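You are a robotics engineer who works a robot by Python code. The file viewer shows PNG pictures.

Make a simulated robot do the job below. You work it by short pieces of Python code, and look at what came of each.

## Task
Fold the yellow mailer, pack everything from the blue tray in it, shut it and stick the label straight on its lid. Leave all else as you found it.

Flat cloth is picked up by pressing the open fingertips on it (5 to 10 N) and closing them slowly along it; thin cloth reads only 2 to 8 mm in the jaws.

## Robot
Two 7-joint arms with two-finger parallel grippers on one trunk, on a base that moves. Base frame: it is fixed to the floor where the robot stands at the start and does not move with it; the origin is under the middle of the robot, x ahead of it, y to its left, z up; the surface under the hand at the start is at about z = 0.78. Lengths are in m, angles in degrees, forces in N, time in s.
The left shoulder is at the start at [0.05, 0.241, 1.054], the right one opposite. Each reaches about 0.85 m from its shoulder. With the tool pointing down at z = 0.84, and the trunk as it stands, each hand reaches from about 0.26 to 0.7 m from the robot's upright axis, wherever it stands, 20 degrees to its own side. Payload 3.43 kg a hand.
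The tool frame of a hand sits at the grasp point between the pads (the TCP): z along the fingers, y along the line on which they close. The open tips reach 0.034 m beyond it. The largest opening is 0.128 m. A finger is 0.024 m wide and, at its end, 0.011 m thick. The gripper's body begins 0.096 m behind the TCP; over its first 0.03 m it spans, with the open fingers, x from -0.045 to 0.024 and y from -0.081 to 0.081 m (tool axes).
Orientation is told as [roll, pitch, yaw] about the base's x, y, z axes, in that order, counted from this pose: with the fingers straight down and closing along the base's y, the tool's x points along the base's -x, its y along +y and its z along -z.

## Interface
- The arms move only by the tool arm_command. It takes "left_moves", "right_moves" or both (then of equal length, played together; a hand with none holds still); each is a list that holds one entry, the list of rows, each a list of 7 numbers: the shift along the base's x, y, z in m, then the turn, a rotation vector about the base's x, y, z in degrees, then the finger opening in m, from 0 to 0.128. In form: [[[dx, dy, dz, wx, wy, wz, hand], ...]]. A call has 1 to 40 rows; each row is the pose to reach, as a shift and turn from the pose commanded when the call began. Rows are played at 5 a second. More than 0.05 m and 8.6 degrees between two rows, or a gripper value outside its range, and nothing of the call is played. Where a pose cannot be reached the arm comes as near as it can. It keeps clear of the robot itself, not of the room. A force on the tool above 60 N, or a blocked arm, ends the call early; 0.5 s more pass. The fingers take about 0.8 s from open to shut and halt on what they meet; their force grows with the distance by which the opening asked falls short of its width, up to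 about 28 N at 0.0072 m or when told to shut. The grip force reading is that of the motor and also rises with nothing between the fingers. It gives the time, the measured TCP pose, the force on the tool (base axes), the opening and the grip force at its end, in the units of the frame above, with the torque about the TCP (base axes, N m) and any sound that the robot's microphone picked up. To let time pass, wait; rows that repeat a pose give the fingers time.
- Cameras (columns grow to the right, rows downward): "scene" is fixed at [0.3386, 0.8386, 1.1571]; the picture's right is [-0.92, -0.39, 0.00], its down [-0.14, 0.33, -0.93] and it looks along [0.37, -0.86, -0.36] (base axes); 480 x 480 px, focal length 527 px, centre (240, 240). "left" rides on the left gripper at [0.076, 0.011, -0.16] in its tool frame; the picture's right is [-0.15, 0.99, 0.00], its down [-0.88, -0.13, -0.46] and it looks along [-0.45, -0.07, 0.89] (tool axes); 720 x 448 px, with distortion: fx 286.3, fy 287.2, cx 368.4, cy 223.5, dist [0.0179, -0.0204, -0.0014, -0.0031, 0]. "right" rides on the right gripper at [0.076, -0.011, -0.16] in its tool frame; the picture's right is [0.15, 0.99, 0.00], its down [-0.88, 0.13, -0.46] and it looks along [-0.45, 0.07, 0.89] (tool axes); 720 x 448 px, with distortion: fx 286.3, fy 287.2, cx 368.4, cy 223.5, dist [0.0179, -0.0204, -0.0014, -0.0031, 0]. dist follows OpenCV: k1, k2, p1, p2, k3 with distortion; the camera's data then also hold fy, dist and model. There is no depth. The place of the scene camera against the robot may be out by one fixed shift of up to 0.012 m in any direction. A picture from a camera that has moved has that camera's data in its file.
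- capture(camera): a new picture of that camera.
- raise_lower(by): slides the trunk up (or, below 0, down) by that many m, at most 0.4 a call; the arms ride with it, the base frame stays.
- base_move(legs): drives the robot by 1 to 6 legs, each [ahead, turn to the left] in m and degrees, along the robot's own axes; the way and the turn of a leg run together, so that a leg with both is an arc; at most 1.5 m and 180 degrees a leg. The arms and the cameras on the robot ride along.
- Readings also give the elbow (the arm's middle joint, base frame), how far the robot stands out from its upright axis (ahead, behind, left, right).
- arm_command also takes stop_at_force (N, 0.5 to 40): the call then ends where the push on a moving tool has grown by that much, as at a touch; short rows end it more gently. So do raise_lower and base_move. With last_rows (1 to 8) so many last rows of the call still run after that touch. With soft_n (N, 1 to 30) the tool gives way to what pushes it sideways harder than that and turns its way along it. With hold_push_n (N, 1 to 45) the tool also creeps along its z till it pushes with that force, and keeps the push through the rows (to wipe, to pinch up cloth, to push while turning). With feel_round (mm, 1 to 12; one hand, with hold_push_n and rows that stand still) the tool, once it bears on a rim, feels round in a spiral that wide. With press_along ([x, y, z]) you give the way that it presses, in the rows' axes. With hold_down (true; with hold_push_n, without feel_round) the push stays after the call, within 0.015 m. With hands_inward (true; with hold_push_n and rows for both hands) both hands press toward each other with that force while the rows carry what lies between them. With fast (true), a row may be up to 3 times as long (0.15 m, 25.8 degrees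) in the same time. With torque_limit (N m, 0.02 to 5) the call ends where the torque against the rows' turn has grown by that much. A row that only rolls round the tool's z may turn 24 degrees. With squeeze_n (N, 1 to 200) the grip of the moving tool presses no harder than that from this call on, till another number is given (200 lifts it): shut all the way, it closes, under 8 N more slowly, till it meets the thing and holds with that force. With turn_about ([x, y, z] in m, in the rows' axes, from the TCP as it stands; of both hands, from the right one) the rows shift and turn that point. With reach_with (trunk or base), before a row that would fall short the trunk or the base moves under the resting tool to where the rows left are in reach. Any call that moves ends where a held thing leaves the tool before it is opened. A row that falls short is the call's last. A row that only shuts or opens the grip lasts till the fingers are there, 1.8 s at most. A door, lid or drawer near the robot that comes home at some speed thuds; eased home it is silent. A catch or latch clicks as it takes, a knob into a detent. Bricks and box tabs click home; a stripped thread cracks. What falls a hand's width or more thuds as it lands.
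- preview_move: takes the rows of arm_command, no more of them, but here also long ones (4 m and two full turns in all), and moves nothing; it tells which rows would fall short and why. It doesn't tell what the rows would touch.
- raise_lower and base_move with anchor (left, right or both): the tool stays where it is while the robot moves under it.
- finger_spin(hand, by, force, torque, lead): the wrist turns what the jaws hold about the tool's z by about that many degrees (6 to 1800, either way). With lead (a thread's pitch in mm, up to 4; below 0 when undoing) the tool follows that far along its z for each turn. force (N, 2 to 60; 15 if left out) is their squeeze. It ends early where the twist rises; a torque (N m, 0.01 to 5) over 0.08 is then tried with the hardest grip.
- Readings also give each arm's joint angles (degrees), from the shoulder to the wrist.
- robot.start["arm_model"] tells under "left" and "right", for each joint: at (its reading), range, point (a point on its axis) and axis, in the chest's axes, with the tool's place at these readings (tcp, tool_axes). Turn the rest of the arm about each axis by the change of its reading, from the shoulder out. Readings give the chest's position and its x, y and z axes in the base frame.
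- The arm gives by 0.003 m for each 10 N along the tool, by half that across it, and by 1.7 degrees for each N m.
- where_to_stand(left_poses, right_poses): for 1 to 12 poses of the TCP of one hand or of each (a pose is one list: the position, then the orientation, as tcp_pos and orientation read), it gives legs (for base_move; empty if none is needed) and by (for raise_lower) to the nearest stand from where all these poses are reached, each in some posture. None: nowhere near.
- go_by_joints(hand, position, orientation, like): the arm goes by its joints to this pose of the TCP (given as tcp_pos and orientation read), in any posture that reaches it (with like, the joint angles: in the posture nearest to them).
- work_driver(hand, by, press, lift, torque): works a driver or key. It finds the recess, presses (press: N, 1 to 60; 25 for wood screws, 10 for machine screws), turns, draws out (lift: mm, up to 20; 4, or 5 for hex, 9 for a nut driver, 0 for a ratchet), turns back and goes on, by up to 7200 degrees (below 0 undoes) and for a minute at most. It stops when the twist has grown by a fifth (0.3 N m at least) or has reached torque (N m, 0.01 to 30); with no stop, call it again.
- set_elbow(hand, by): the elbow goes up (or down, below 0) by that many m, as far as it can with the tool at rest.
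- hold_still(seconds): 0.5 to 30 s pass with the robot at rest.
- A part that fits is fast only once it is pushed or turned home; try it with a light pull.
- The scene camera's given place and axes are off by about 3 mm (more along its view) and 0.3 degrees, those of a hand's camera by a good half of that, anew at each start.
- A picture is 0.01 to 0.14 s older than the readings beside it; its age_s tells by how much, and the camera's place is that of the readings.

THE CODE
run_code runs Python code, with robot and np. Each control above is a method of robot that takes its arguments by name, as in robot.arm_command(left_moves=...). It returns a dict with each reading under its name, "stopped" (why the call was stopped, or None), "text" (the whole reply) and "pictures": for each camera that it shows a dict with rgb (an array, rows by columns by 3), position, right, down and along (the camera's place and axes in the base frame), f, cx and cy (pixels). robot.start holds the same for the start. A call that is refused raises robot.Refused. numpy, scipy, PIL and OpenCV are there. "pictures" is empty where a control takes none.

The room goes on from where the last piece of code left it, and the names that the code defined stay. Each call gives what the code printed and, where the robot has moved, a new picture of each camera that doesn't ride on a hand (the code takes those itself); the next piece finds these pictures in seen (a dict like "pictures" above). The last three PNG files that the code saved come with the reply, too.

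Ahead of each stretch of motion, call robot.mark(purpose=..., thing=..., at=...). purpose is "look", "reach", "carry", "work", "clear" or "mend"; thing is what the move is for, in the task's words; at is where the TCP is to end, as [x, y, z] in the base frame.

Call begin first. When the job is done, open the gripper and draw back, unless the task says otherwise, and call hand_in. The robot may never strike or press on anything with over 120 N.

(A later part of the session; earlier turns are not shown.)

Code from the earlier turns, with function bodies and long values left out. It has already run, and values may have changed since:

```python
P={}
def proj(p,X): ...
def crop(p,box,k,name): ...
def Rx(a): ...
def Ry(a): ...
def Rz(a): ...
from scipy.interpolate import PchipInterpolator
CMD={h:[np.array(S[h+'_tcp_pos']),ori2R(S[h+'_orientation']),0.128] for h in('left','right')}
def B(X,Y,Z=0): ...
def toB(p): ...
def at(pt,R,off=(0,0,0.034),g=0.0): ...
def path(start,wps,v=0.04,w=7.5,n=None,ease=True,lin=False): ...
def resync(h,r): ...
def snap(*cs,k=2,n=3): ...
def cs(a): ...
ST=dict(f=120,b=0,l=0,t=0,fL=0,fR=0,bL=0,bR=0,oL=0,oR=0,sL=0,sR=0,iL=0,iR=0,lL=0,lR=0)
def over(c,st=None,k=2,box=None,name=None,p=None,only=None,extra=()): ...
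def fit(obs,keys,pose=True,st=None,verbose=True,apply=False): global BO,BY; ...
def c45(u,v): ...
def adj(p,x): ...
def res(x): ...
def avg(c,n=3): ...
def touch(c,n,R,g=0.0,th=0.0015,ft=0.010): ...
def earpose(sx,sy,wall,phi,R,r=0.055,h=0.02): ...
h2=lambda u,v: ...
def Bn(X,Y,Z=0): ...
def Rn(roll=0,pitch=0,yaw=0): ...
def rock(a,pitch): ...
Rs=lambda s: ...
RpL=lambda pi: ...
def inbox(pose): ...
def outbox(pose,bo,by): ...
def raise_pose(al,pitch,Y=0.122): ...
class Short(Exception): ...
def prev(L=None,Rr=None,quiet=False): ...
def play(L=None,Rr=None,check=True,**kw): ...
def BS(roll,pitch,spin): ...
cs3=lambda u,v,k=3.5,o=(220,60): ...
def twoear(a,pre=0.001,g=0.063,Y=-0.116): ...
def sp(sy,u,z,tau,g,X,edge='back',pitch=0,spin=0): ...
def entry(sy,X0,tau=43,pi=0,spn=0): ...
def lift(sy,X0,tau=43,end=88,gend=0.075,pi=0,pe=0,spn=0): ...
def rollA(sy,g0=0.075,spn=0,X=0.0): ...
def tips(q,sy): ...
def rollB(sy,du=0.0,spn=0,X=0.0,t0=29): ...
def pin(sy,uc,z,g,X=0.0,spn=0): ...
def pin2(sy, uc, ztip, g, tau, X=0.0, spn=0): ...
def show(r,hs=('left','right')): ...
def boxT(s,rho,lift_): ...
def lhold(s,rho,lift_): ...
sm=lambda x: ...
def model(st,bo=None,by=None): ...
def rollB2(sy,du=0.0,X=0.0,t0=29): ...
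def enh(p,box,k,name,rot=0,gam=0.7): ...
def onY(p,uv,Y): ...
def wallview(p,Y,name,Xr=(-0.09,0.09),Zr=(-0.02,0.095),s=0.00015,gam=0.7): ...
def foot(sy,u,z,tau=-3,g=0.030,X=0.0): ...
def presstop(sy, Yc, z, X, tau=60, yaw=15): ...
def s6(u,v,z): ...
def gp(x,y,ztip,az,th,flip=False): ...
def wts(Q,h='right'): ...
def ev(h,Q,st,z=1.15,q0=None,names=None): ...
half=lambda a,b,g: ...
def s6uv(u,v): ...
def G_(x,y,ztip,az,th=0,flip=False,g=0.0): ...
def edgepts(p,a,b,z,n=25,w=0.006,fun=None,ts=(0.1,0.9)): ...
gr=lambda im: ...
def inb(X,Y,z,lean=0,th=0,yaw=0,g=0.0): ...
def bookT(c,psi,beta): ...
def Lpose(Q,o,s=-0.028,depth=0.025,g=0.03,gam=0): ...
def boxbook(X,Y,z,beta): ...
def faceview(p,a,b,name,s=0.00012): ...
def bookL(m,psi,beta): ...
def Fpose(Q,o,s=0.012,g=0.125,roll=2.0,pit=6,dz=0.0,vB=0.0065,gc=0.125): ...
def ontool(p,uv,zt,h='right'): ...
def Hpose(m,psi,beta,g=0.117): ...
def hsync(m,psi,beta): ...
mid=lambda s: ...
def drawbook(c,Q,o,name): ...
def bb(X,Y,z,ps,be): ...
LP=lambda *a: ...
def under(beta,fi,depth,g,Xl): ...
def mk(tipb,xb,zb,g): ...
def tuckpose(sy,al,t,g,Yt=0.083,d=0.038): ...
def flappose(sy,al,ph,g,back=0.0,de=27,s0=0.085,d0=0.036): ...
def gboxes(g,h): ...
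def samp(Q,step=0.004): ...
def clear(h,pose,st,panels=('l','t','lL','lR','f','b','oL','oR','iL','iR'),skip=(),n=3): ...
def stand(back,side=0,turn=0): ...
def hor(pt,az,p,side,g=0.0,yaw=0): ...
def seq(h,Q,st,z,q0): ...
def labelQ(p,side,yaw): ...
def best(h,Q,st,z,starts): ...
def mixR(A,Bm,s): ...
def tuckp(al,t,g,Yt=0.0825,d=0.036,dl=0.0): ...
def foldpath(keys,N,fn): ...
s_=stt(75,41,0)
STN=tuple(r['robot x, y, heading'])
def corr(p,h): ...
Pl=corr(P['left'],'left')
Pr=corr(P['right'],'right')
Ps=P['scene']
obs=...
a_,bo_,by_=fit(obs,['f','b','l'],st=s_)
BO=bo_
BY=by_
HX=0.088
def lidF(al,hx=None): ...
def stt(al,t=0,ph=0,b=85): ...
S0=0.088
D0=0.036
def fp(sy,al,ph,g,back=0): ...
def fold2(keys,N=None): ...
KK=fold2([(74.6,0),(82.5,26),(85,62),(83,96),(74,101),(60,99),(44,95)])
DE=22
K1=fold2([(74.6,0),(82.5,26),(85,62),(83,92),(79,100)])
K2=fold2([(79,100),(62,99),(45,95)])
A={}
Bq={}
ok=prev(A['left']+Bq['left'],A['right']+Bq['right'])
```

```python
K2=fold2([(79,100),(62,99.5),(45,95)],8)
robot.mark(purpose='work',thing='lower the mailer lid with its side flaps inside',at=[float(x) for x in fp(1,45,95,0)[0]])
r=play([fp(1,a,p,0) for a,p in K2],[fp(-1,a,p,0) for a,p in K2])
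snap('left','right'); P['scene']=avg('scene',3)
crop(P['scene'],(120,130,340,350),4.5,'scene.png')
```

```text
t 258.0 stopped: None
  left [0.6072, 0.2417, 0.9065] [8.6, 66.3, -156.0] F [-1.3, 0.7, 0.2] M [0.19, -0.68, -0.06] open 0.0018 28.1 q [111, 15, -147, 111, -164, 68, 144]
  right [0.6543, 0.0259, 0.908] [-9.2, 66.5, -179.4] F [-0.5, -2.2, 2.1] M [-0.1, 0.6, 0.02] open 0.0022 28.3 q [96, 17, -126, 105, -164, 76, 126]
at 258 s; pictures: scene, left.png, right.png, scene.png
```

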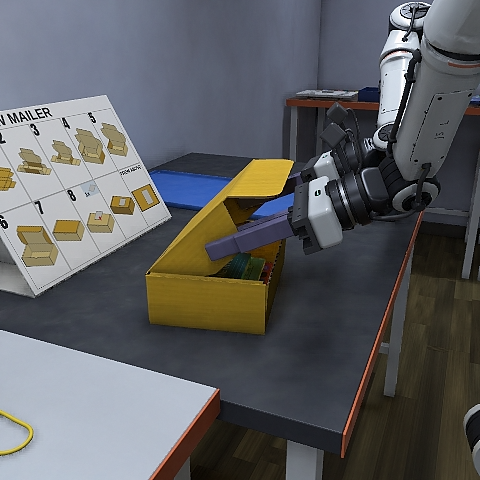

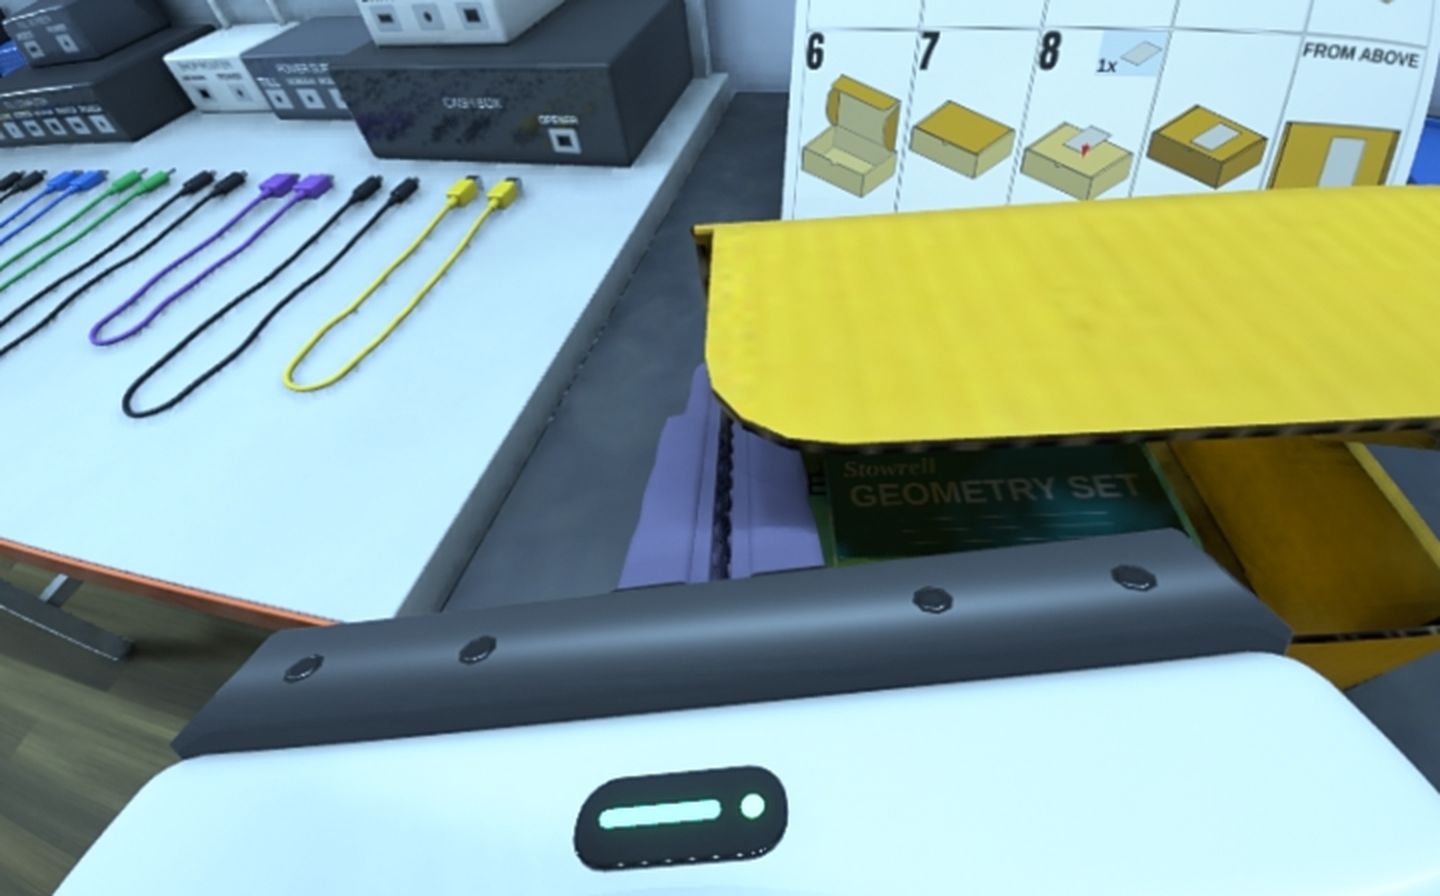

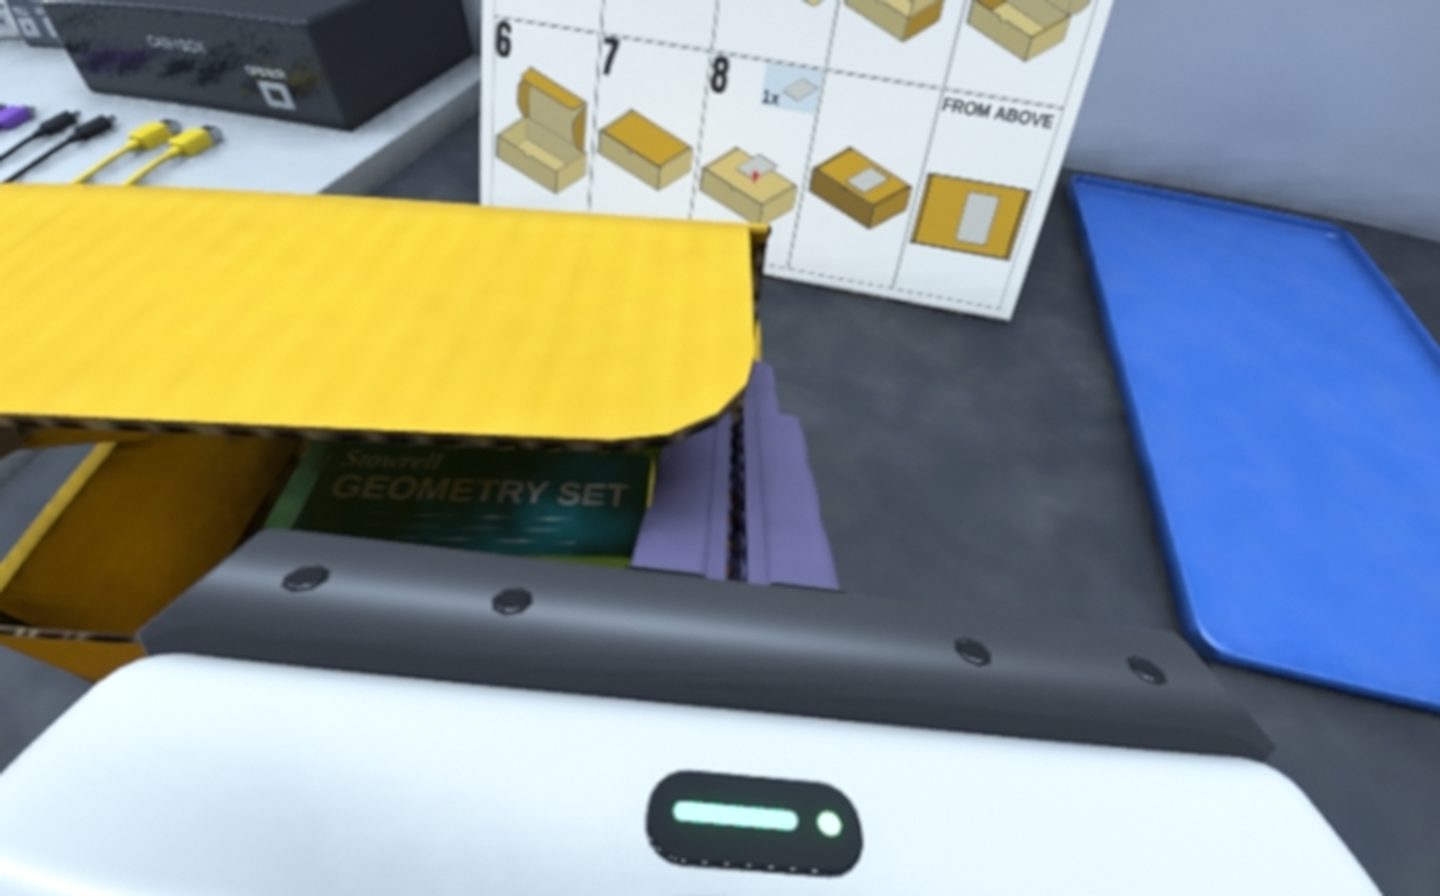

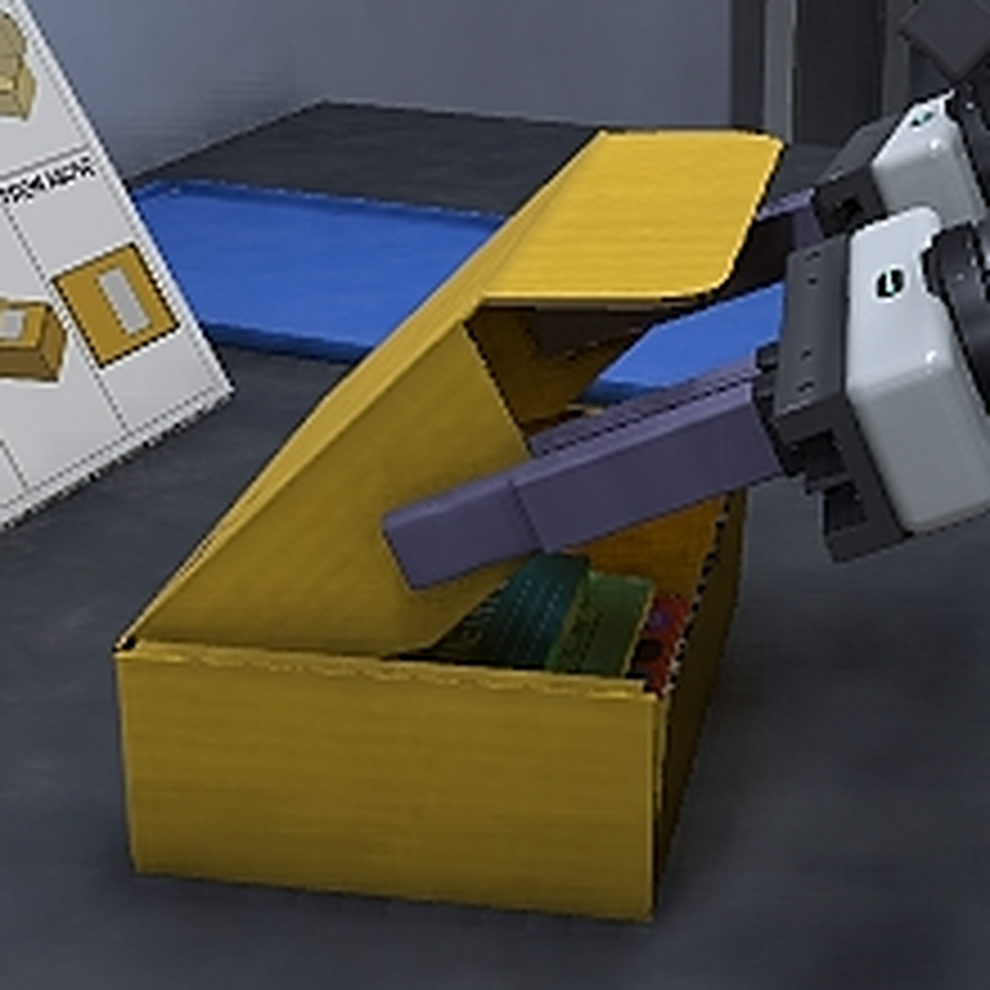

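```python
def tool(pt,az,p,g=0.0,roll=0):
    """tip at box point pt, fingers towards box azimuth az, pitched down by p; camera up (roll turns about the fingers)"""
    Q=Rz(BY+az)@Ry(p)@Rx(roll); z=Q[:,0]; x=Q[:,2]
    return at(B(*pt),np.c_[x,np.cross(z,x),z],g=g)
CORN=np.array([[x,y,0] for x in(-0.0107,0.0107) for y in(-0.0095,0.0095)])
def onface(c,nrm,R,gap=0.0):
    """closed tips with their middle over box point c of a panel's mid plane, nearest corner `gap` off its outer face"""
    Rb=Rz(BY).T@R; off=-(CORN@Rb.T@nrm).min()+0.0015+gap
    return at(B(*(c+nrm*off)),R,g=0.0)
RA=tool((0,0,0),22,35)[1]; RB=Rz(BY)@Rx(-18)@Rz(-BY)@tool((0,0,0),0,80,roll=0)[1]
def Apose(al,t,d,gap=0.0,Y=-0.012,R=None):
    H,e,n=lidF(al); dt=e*cs(t)[0]+n*cs(t)[1]; no=e*cs(t)[1]-n*cs(t)[0]
    return onface(H+0.159*e+d*dt+[0,Y,0],no,RA if R is None else R,gap)
def Bpose(al,s=0.132,gap=0.0,Y=0.012,R=None):
    H,e,n=lidF(al); return onface(H+s*e+[0,Y,0],-n,RB if R is None else R,gap)
print(Rz(BY).T@RB)
out={}
for h,sy in(('left',1),('right',-1)):
    c=CMD[h]; o=(c[0],c[1],0.018); b=fp(sy,45,93,0.018,0.058)
    Rg=RB if sy>0 else RA
    out[h]=[o]+path(o,[b+(0.025,),at(B(-0.068,sy*0.15,0.168),mixR(b[1],Rg,0.4),g=0.004)+(0.03,)])
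    print(h,len(out[h]))
    for q in out[h][2:]: print('   ',clear(h,q,stt(47,42,90),n=2),clear(h,q,stt(56,42,90),n=1))
plan=[(52,42,0.055,0.012),(47,52,0.055,0),(42,72,0.055,0),(36,92,0.057,0),(31,104,0.062,0),(25,104,0.052,0),(20,104,0.039,0)]
for al,t,d,gp_ in plan:
    a=Apose(al,t,d,gp_); b=Bpose(al,gap=gp_); s2=stt(al,t,90)
    print(al,t,toB(a[0]+a[1]@[0,0,0.034]).round(3),clear('right',a,s2,n=3),clear('left',b,s2,n=3))
ev('right',[out['right'][-1]]+[Apose(*p) for p in plan[::2]],STN,1.148); ev('left',[out['left'][-1]]+[Bpose(p[0]) for p in plan[::3]]+[Bpose(0)],STN,1.148)
prev(out['left'],out['right'])
```

```text
[[ 9.84807753e-01 -5.03516057e-17  1.73648178e-01]
 [ 5.36602379e-02 -9.51056516e-01 -3.04322332e-01]
 [ 1.65149231e-01  3.09016994e-01 -9.36607831e-01]]
left 8
    [(3.5, 'lL', 'tip-'), (13.4, 'lL', 'tip+')] [(5.1, 'lL', 'tip-')]
    [(10.3, 'lL', 'tip-'), (14.8, 'lL', 'tip+')] [(11.5, 'lL', 'tip-')]
    [(19.8, 'lL', 'tip+'), (20.3, 't', 'fin+')] [(19.0, 'lL', 'tip+')]
    [(14.1, 't', 'fin+'), (17.7, 't', 'tip+')] [(26.9, 'lL', 'tip+')]
    [(22.4, 't', 'tip+'), (23.6, 't', 'fin+')] [(37.0, 'lL', 'tip+')]
    [(31.0, 't', 'tip+'), (33.0, 't', 'fin+')] [(44.2, 'lL', 'tip+')]
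right 7
    [(1.2, 'lR', 'tip+'), (15.8, 'lR', 'tip-')] [(2.8, 'lR', 'tip+')]
    [(8.0, 'lR', 'tip+'), (14.8, 'lR', 'tip-')] [(9.9, 'lR', 'tip+')]
    [(17.5, 'lR', 'tip-'), (20.2, 'lR', 'tip+')] [(17.1, 'lR', 'tip-')]
    [(23.5, 't', 'tip-'), (25.3, 't', 'fin-')] [(32.7, 'lR', 'tip-')]
    [(30.9, 't', 'tip-'), (37.1, 't', 'fin-')] [(45.4, 'lR', 'tip-')]
52 42 [-0.06  -0.012  0.234] [(13.0, 't', 'tip-'), (13.6, 't', 'tip+'), (37.2, 't', 'fin+')] [(12.9, 'l', 'tip-'), (14.6, 'l', 'tip+'), (22.3, 't', 'tip-')]
47 52 [-0.076 -0.012  0.197] [(1.1, 't', 'tip+'), (1.4, 't', 'tip-'), (31.2, 't', 'fin+')] [(1.9, 'l', 'tip-'), (3.0, 'l', 'tip+'), (13.0, 't', 'tip-')]
42 72 [-0.082 -0.012  0.161] [(1.7, 't', 'tip+'), (3.3, 't', 'tip-'), (37.1, 't', 'fin+')] [(1.8, 'l', 'tip-'), (3.4, 'l', 'tip+'), (14.0, 't', 'tip-')]
36 92 [-0.076 -0.012  0.124] [(1.6, 't', 'tip+'), (4.7, 't', 'tip-'), (39.3, 'f', 'tip-')] [(2.1, 'l', 'tip-'), (3.9, 'l', 'tip+'), (14.9, 't', 'tip-')]
31 104 [-0.074 -0.012  0.1  ] [(1.5, 't', 'tip+'), (4.9, 't', 'tip-'), (15.6, 'f', 'tip-')] [(2.4, 'l', 'tip-'), (3.8, 'l', 'tip+'), (15.4, 't', 'tip-')]
25 104 [-0.075 -0.012  0.093] [(1.9, 't', 'tip+'), (5.5, 't', 'tip-'), (8.6, 'f', 'tip-')] [(2.5, 'l', 'tip-'), (3.8, 'l', 'tip+'), (15.8, 't', 'tip-')]
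20 104 [-0.075 -0.012  0.092] [(1.7, 't', 'tip+'), (4.8, 't', 'tip-'), (7.3, 'f', 'tip-')] [(2.2, 'l', 'tip-'), (3.9, 'l', 'tip+'), (16.1, 't', 'tip-')]
     [ 0.599 -0.031  0.966] [ 120   27 -139  129 -162   65  127] err 0.000 0.0 elbow [ 0.43 -0.33  1.28]
     [0.583 0.1   1.035] [ 130   14 -128  114 -132   44  107] err 0.000 0.0 elbow [ 0.4  -0.26  1.33]
     [0.562 0.095 0.963] [ 119   13 -129  118 -148   53  116] err 0.000 0.0 elbow [ 0.43 -0.25  1.29]
     [0.57  0.097 0.902] [ 107   13 -130  113 -157   56  116] err 0.000 0.0 elbow [ 0.45 -0.24  1.22]
     [0.568 0.097 0.893] [ 106   13 -130  113 -159   56  118] err 0.000 0.0 elbow [ 0.45 -0.24  1.22]
     [0.54  0.271 0.974] [ 130   42 -139  123 -130   45  103] err 0.000 0.0 elbow [0.2  0.46 1.29]
     [0.668 0.164 1.001] [ 104   13 -104   52  -65   71   37] err 0.000 0.0 elbow [0.33 0.33 1.22]
     [0.64  0.158 0.976] [ 104   19 -106   65  -67   66   44] err 0.000 0.0 elbow [0.32 0.36 1.21]
     [0.62  0.154 0.943] [ 102   22 -108   73  -70   61   49] err 0.000 0.0 elbow [0.31 0.38 1.21]
     [0.609 0.151 0.895] [  99   23 -110   77  -74   55   51] err 0.000 0.0 elbow [0.31 0.38 1.19]
8 rows: every row is in reach
at 258 s; pictures: scene
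```

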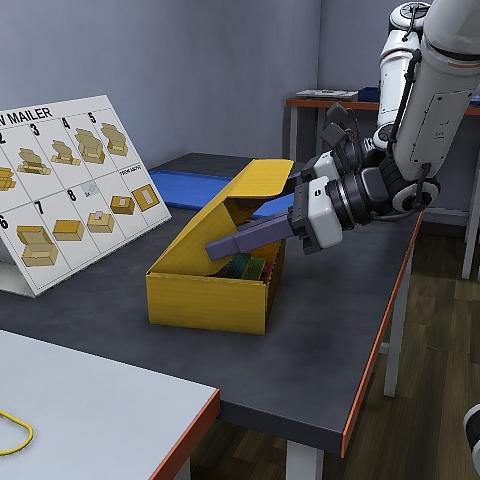

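```python
out={}
for h,sy in(('left',1),('right',-1)):
    c=CMD[h]; o=(c[0],c[1],0.026); b=fp(sy,45.5,91.5,0.026,0.058)
    Rg=RB if sy>0 else RA
    out[h]=[o]+path(o,[b+(0.025,),at(B(-0.072,sy*0.152,0.166),mixR(b[1],Rg,0.4),g=0.014)+(0.03,)],n=7)
    print([clear(h,q,stt(47,42,90),n=1)[0] for q in out[h][1:]])
robot.mark(purpose='clear',thing='side flaps of the mailer',at=[float(x) for x in out['right'][-1][0]])
r=play(out['left'],out['right'])
snap('scene','left','right')
over('scene',stt(48,42,90),only=('t','l','lR','lL','f','b','oL'))
```

```text
[(7.0, 'lL', 'tip-'), (8.7, 'lL', 'tip-'), (14.1, 'lL', 'tip-'), (20.0, 't', 'fin+'), (14.0, 't', 'fin+'), (21.2, 't', 'tip+'), (28.5, 't', 'tip+')]
[(6.2, 'lR', 'tip+'), (5.6, 'lR', 'tip+'), (7.8, 'lR', 'tip+'), (16.3, 'lR', 'tip+'), (21.1, 't', 'fin-'), (24.2, 't', 'tip-'), (29.6, 't', 'tip-')]
t 260.8 stopped: None
  left [0.5362, 0.2725, 0.9726] [10.7, 43.3, -161.9] F [0.7, 0.5, 0.3] M [-0.01, -0.01, -0.02] open 0.0189 0.1 q [133, 41, -143, 124, -130, 42, 104]
  right [0.5946, -0.0339, 0.964] [-0.2, 62.0, -159.6] F [-0.5, -0.2, -0.1] M [0.01, -0.04, 0.02] open 0.0139 0.1 q [110, 36, -128, 130, -162, 69, 113]
at 261 s; pictures: scene, left.png, right.png, scene.png
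```

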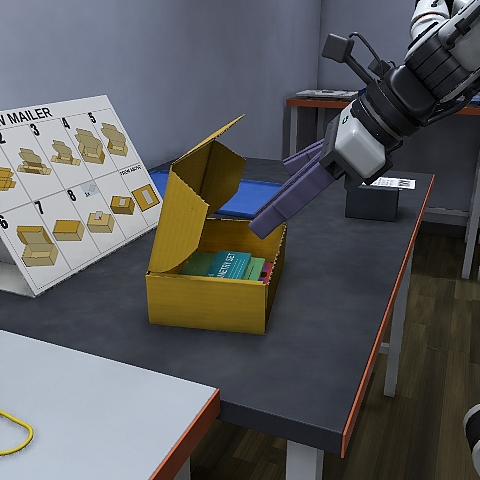

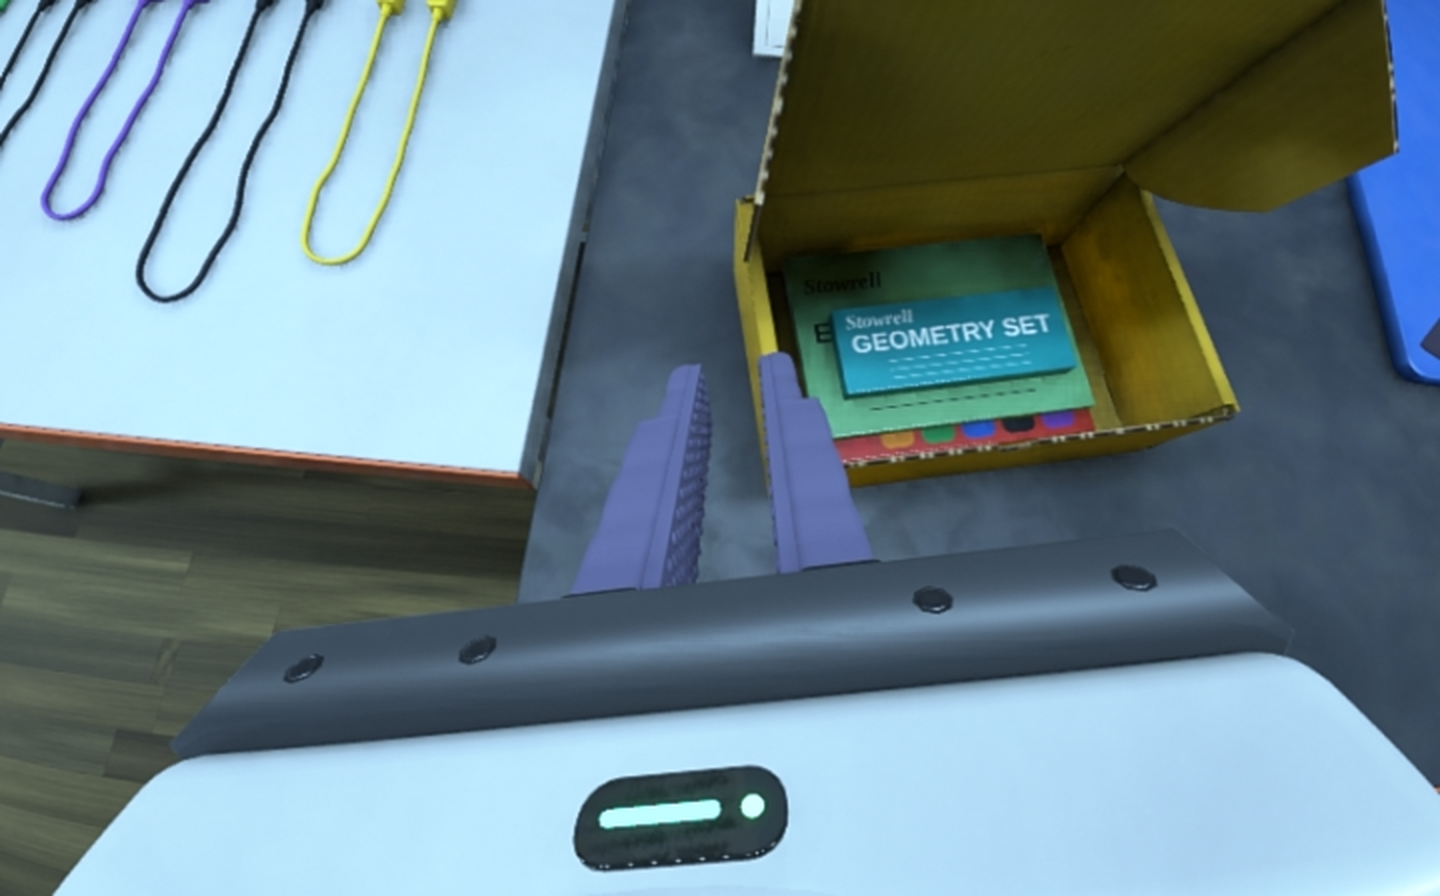

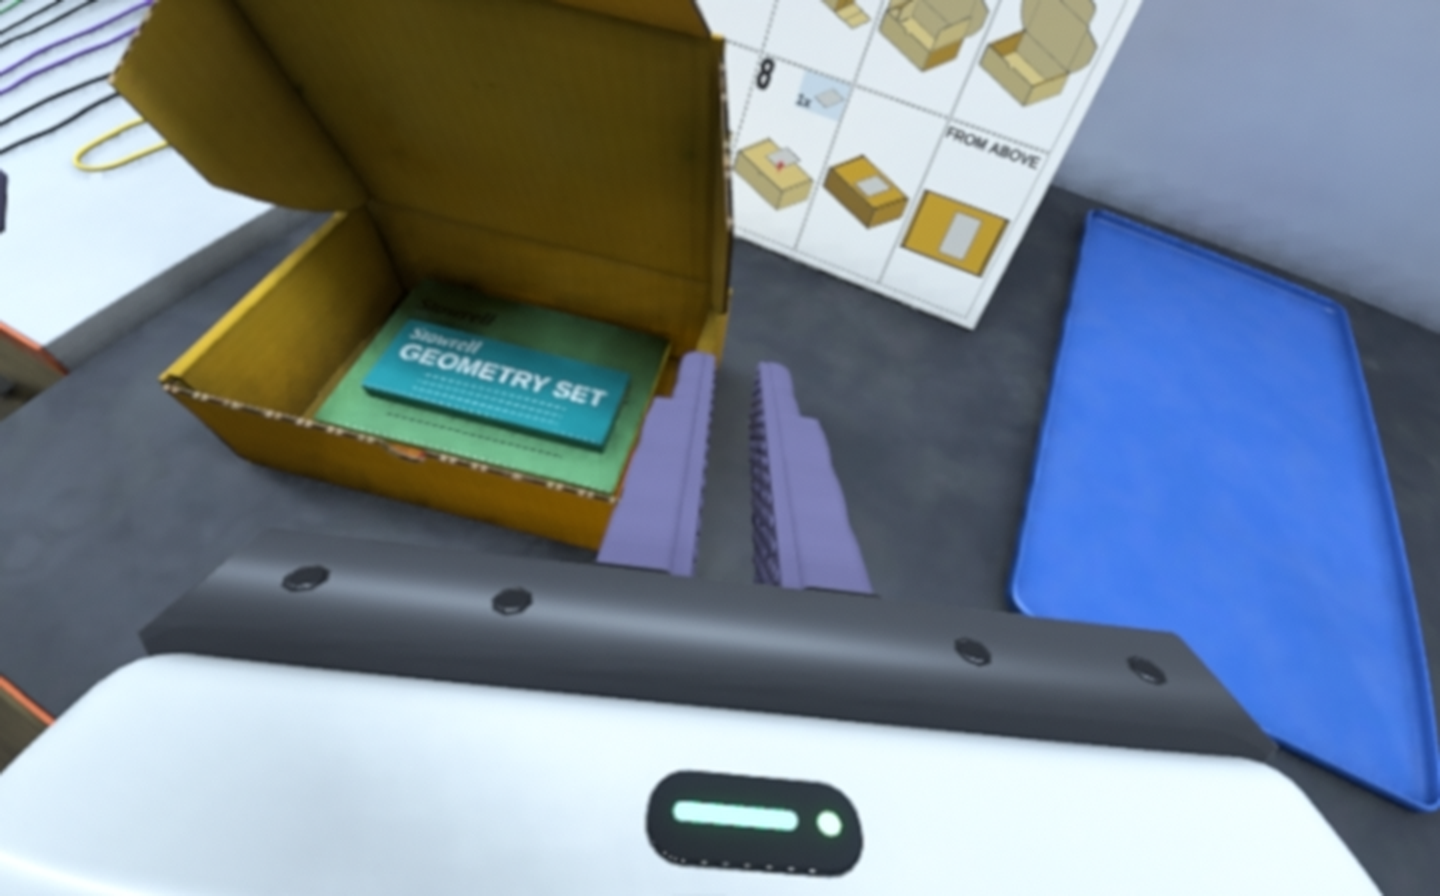

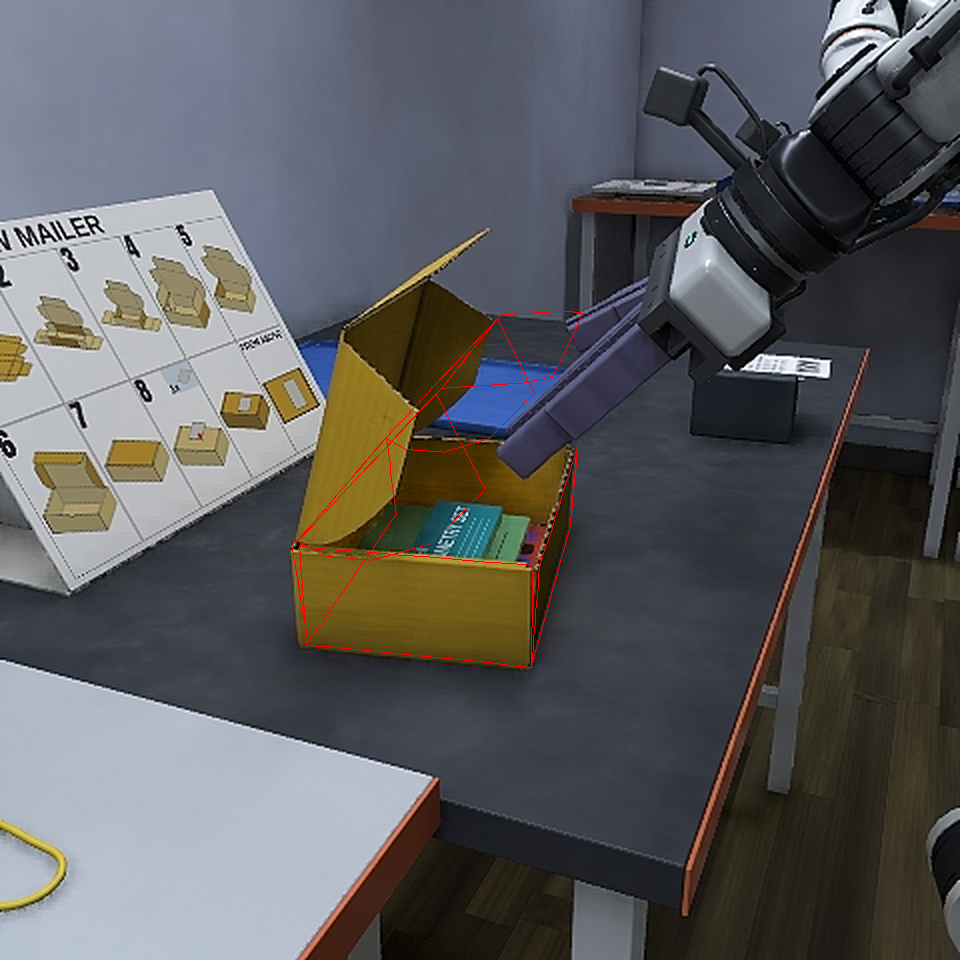

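```python
Pl=corr(P['left'],'left'); Pr=corr(P['right'],'right'); Ps=P['scene']
obs=[(Ps,'l',2,(343,330)),(Ps,'l',3,(430,280)),(Ps,'lL',4,(414,410)),(Ps,'lL',3,(400,478)),(Ps,'lR',4,(491,322)),
(Pl,'lR',4,(1397,150)),(Pl,'lR',3,(1266,211)),(Pr,'lL',4,(111,80)),(Pr,'lL',3,(214,184)),
(Ps,'oL',0,(531,667)),(Ps,'oL',1,(302,645)),(Ps,'f',(2,3),(537,566)),(Ps,'f',(2,3),(574,450)),
(Pl,'oR',3,(1238,408)),(Pl,'f',(2,3),(1220,412)),(Pl,'f',(2,3),(870,461)),(Pr,'oL',3,(163,377)),(Pr,'f',(2,3),(200,392)),(Pr,'f',(2,3),(600,495)),(Pl,'oL',2,(738,200)),(Ps,'t',(3,4),(484,231))]
m=model(stt(74,41,70)); print([(n,i,((proj(p,m[n][i])+0.5)*2).round()) for p,n,i,_ in obs[:5]])
a_,bo_,by_=fit(obs,['f','b','l','lL','lR','t'],st=stt(74,41,70))
print(Rz(BY).T@(bo_-BO), 180-a_['b']-a_['l'])
crop(Ps,(130,240,230,300),10,'a.png'); crop(P['left'],(540,60,660,140),8,'b.png'); crop(P['right'],(120,70,240,150),8,'c.png')
```

```text
[('l', 2, array([345., 332.])), ('l', 3, array([428., 271.])), ('lL', 4, array([417., 417.])), ('lL', 3, array([395., 497.])), ('lR', 4, array([494., 323.]))]
{'f': np.float64(87.7), 'b': np.float64(88.2), 'l': np.float64(16.0), 'lL': np.float64(75.6), 'lR': np.float64(73.9), 't': np.float64(43.4)} [0.6664 0.1396 0.782 ] 12.68 res [ -3.  -1.  -7. -11.   5.  -1.   0.  12.  -1.  -2.  -3.   2.   4.   1.
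   2.   0.  -2.  -0.  -4.  -2.   1.  -1.   3.   3.  -0.   0.  -4.  -2.
  -2.  -1.  -1.   1.   4.   2.  -0.]
[ 0.00394724 -0.0014653   0.        ] 75.78775411039082
at 261 s; pictures: a.png, b.png, c.png
```

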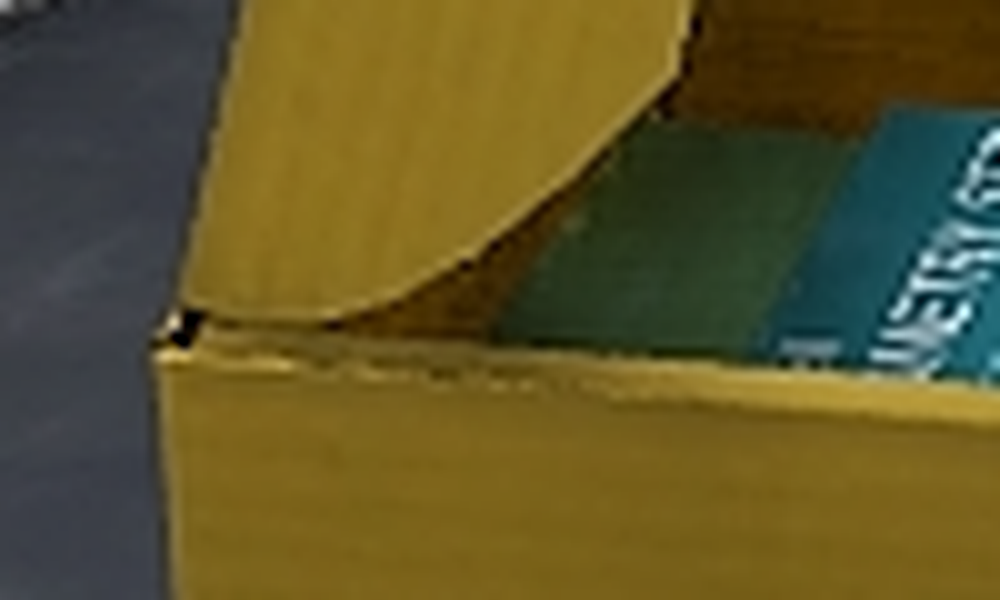

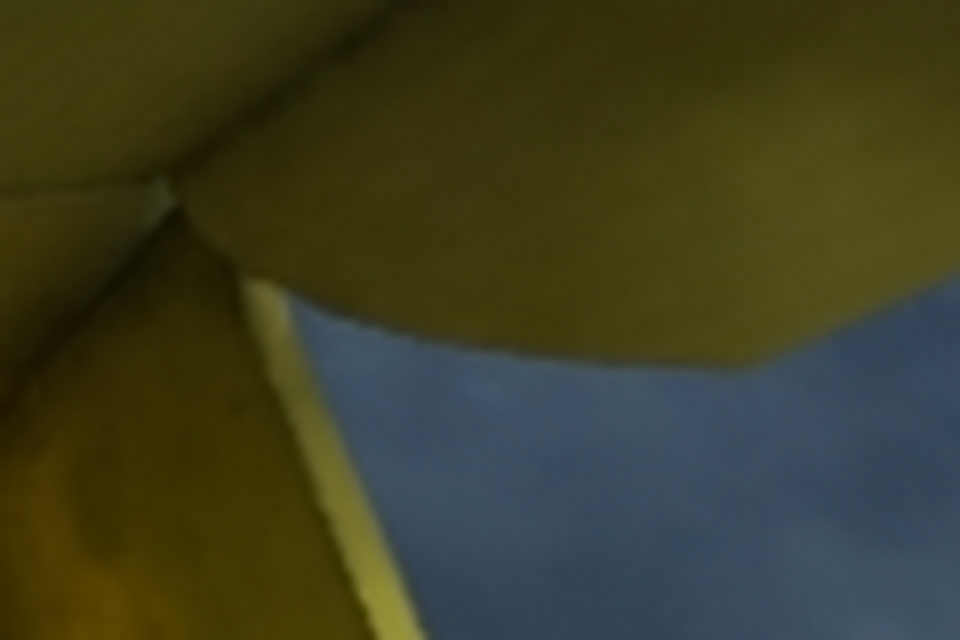

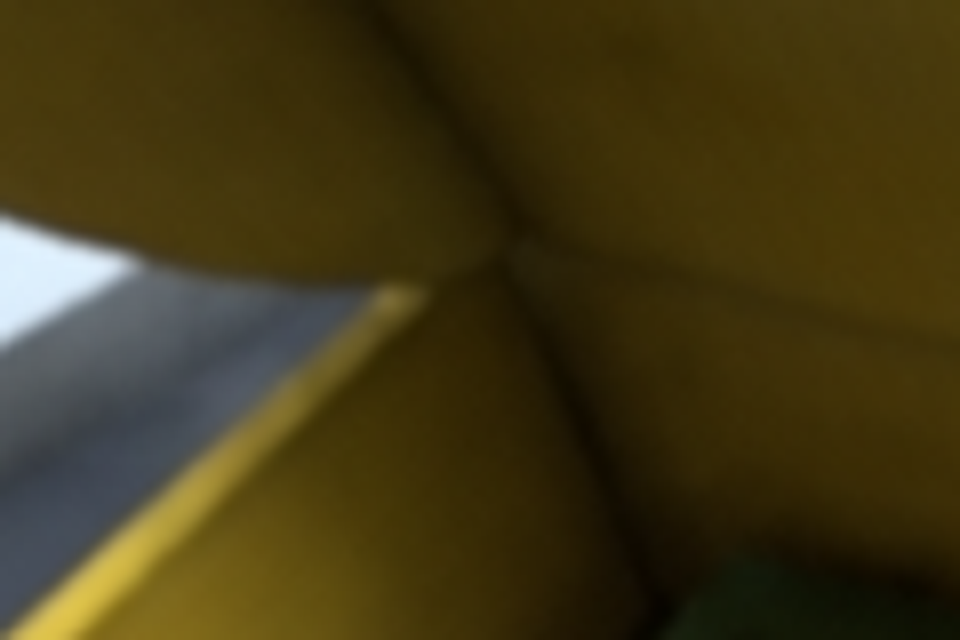

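```python
ST.update(a_); BO=bo_; BY=by_; HX=0.0839
def stt(al,t=0,ph=0,b=88.2):
    s=dict(ST); s.update(b=b,l=180-b-al,t=t,lL=ph,lR=ph); return s
RA=tool((0,0,0),22,35)[1]; RB=Rz(BY)@Rx(-18)@Rz(-BY)@tool((0,0,0),0,80,roll=0)[1]
over('scene',ST,k=4,box=(120,100,360,350),only=('t','l','lR','lL','f','b','oL'),name='a.png')
over('left',ST,p=Pl,only=('t','l','lR','lL','f','b','oL','oR'),name='b.png'); over('right',ST,p=Pr,only=('t','l','lR','lL','f','b','oL','oR'),name='c.png')
K1=fold2([(75.6,75),(76,91),(68,99),(47,96)]); print(np.round(K1).astype(int).tolist())
A={}
for h,sy in(('left',1),('right',-1)):
    ap=path(CMD[h],[fp(sy,75.6,75,0.028,0.072),fp(sy,75.6,75,0.028,0.04)+(0.025,),fp(sy,75.6,75,0.018)+(0.02,)],n=10)
    print([clear(h,q,ST,n=1)[0] for q in ap])
    A[h]=ap+[fp(sy,75.6,75,0)]+[fp(sy,a,p,0) for a,p in K1]
prev(A['left'],A['right'])
```

```text
[[76, 79], [76, 86], [76, 92], [71, 98], [65, 99], [58, 99], [51, 97], [47, 96]]
[(47.4, 'lL', 'tip+'), (35.9, 'lL', 'tip+'), (32.9, 'lL', 'tip+'), (29.0, 'lL', 'tip+'), (21.2, 'lL', 'tip+'), (13.4, 'lL', 'tip+'), (12.5, 'lL', 'tip+'), (10.9, 'lL', 'tip+'), (9.3, 'lL', 'fin+'), (8.5, 'lL', 'fin+')]
[(54.4, 'lR', 'tip-'), (44.1, 'lR', 'tip-'), (38.9, 'lR', 'tip+'), (32.9, 'lR', 'tip+'), (27.3, 'lR', 'tip+'), (16.3, 'lR', 'tip+'), (12.4, 'lR', 'tip+'), (10.5, 'lR', 'tip+'), (8.6, 'lR', 'fin+'), (7.6, 'lR', 'fin+')]
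19 rows: every row is in reach
at 261 s; pictures: scene, a.png, b.png, c.png
```

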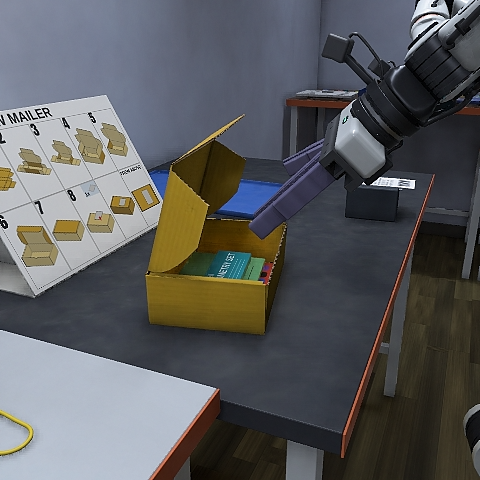

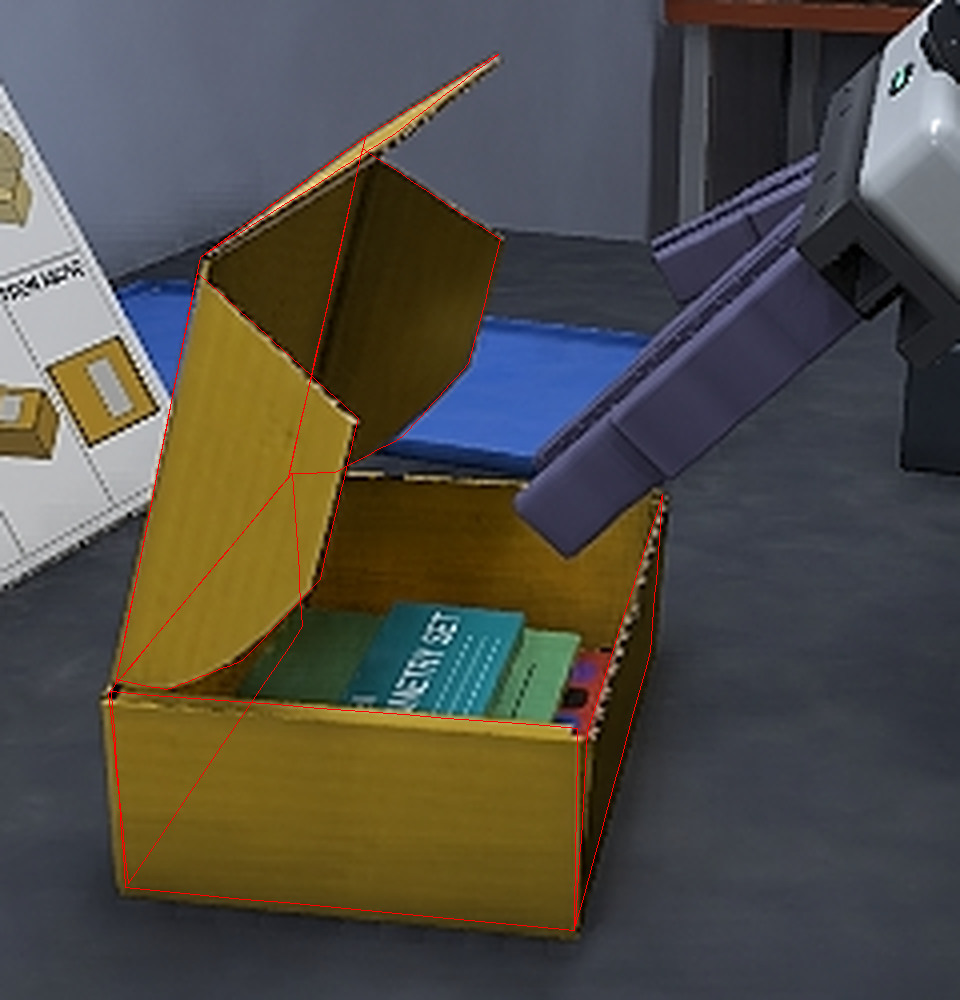

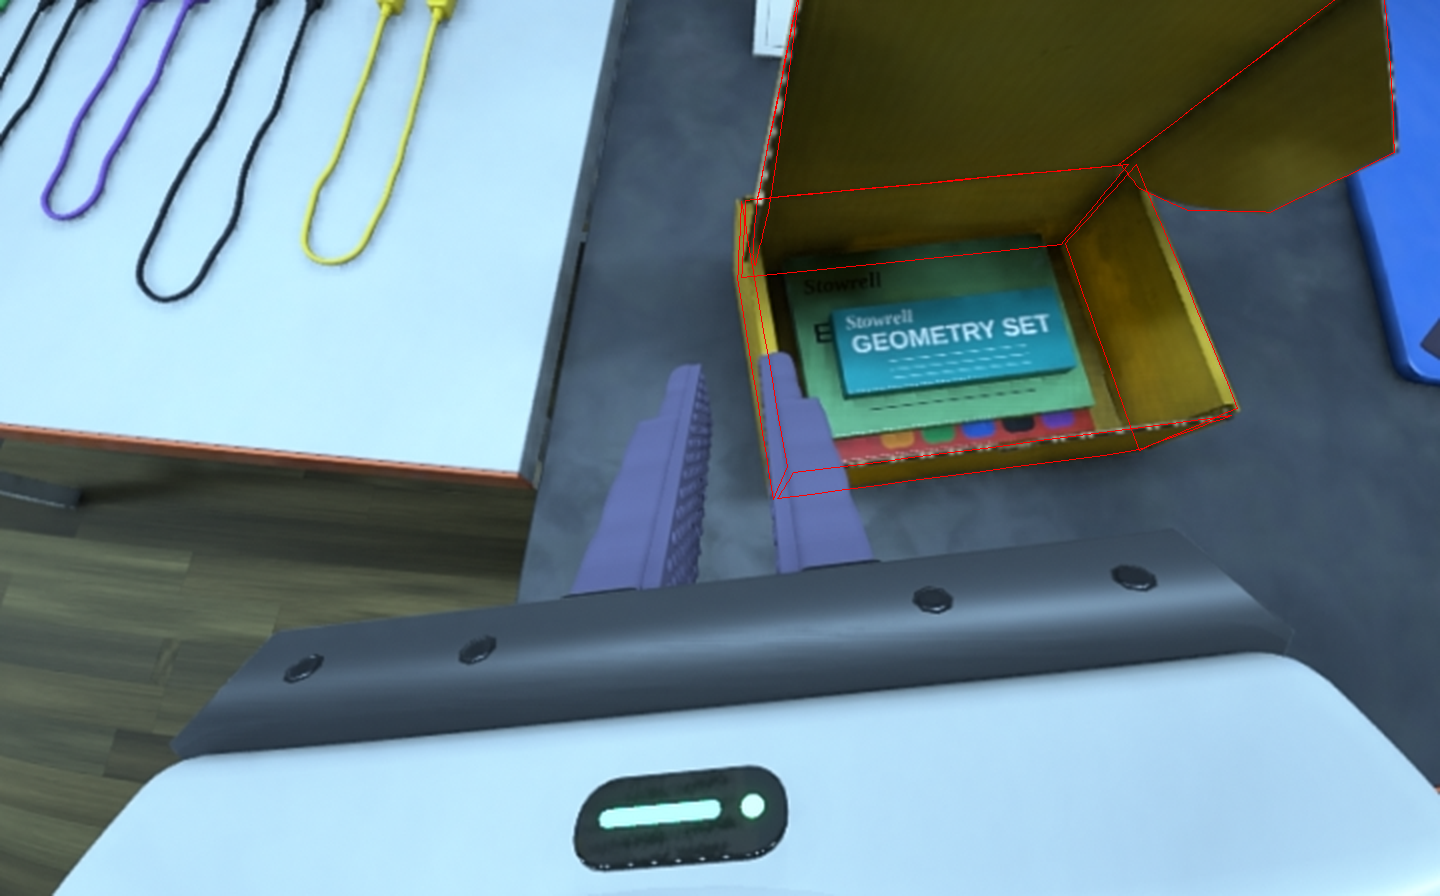

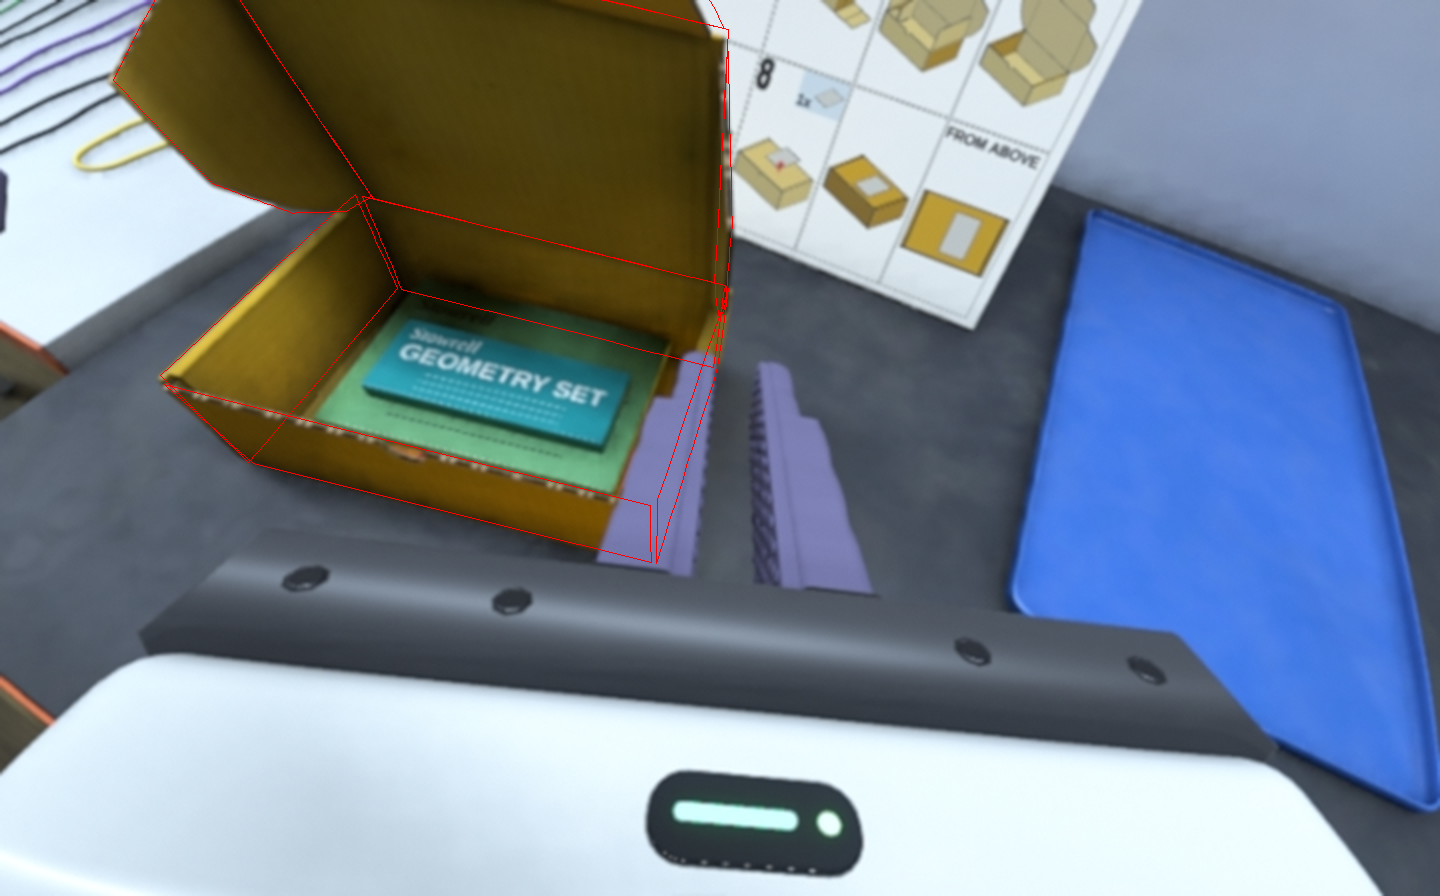

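```python
robot.mark(purpose='mend',thing='side flaps of the mailer lid, which sprang out',at=[float(x) for x in A['left'][-1][0]])
r=play(A['left'],A['right'])
snap('scene','left','right')
over('scene',stt(47,43,96),k=4,box=(120,100,360,350),only=('t','l','lR','lL','f','b','oL'))
```

```text
t 265.9 stopped: None
  left [0.6094, 0.2399, 0.9119] [10.4, 64.3, -153.4] F [0.2, 1.7, 2.3] M [-0.08, 0.02, -0.15] open 0.0022 27.5 q [103, 25, -133, 110, -164, 70, 130]
  right [0.6582, 0.0261, 0.9121] [-9.6, 64.4, 179.5] F [1.9, -2.0, 0.5] M [0.05, 0.1, 0.03] open 0.0021 28.4 q [102, 13, -131, 105, -158, 72, 131]
at 266 s; pictures: scene, left.png, right.png, scene.png
```

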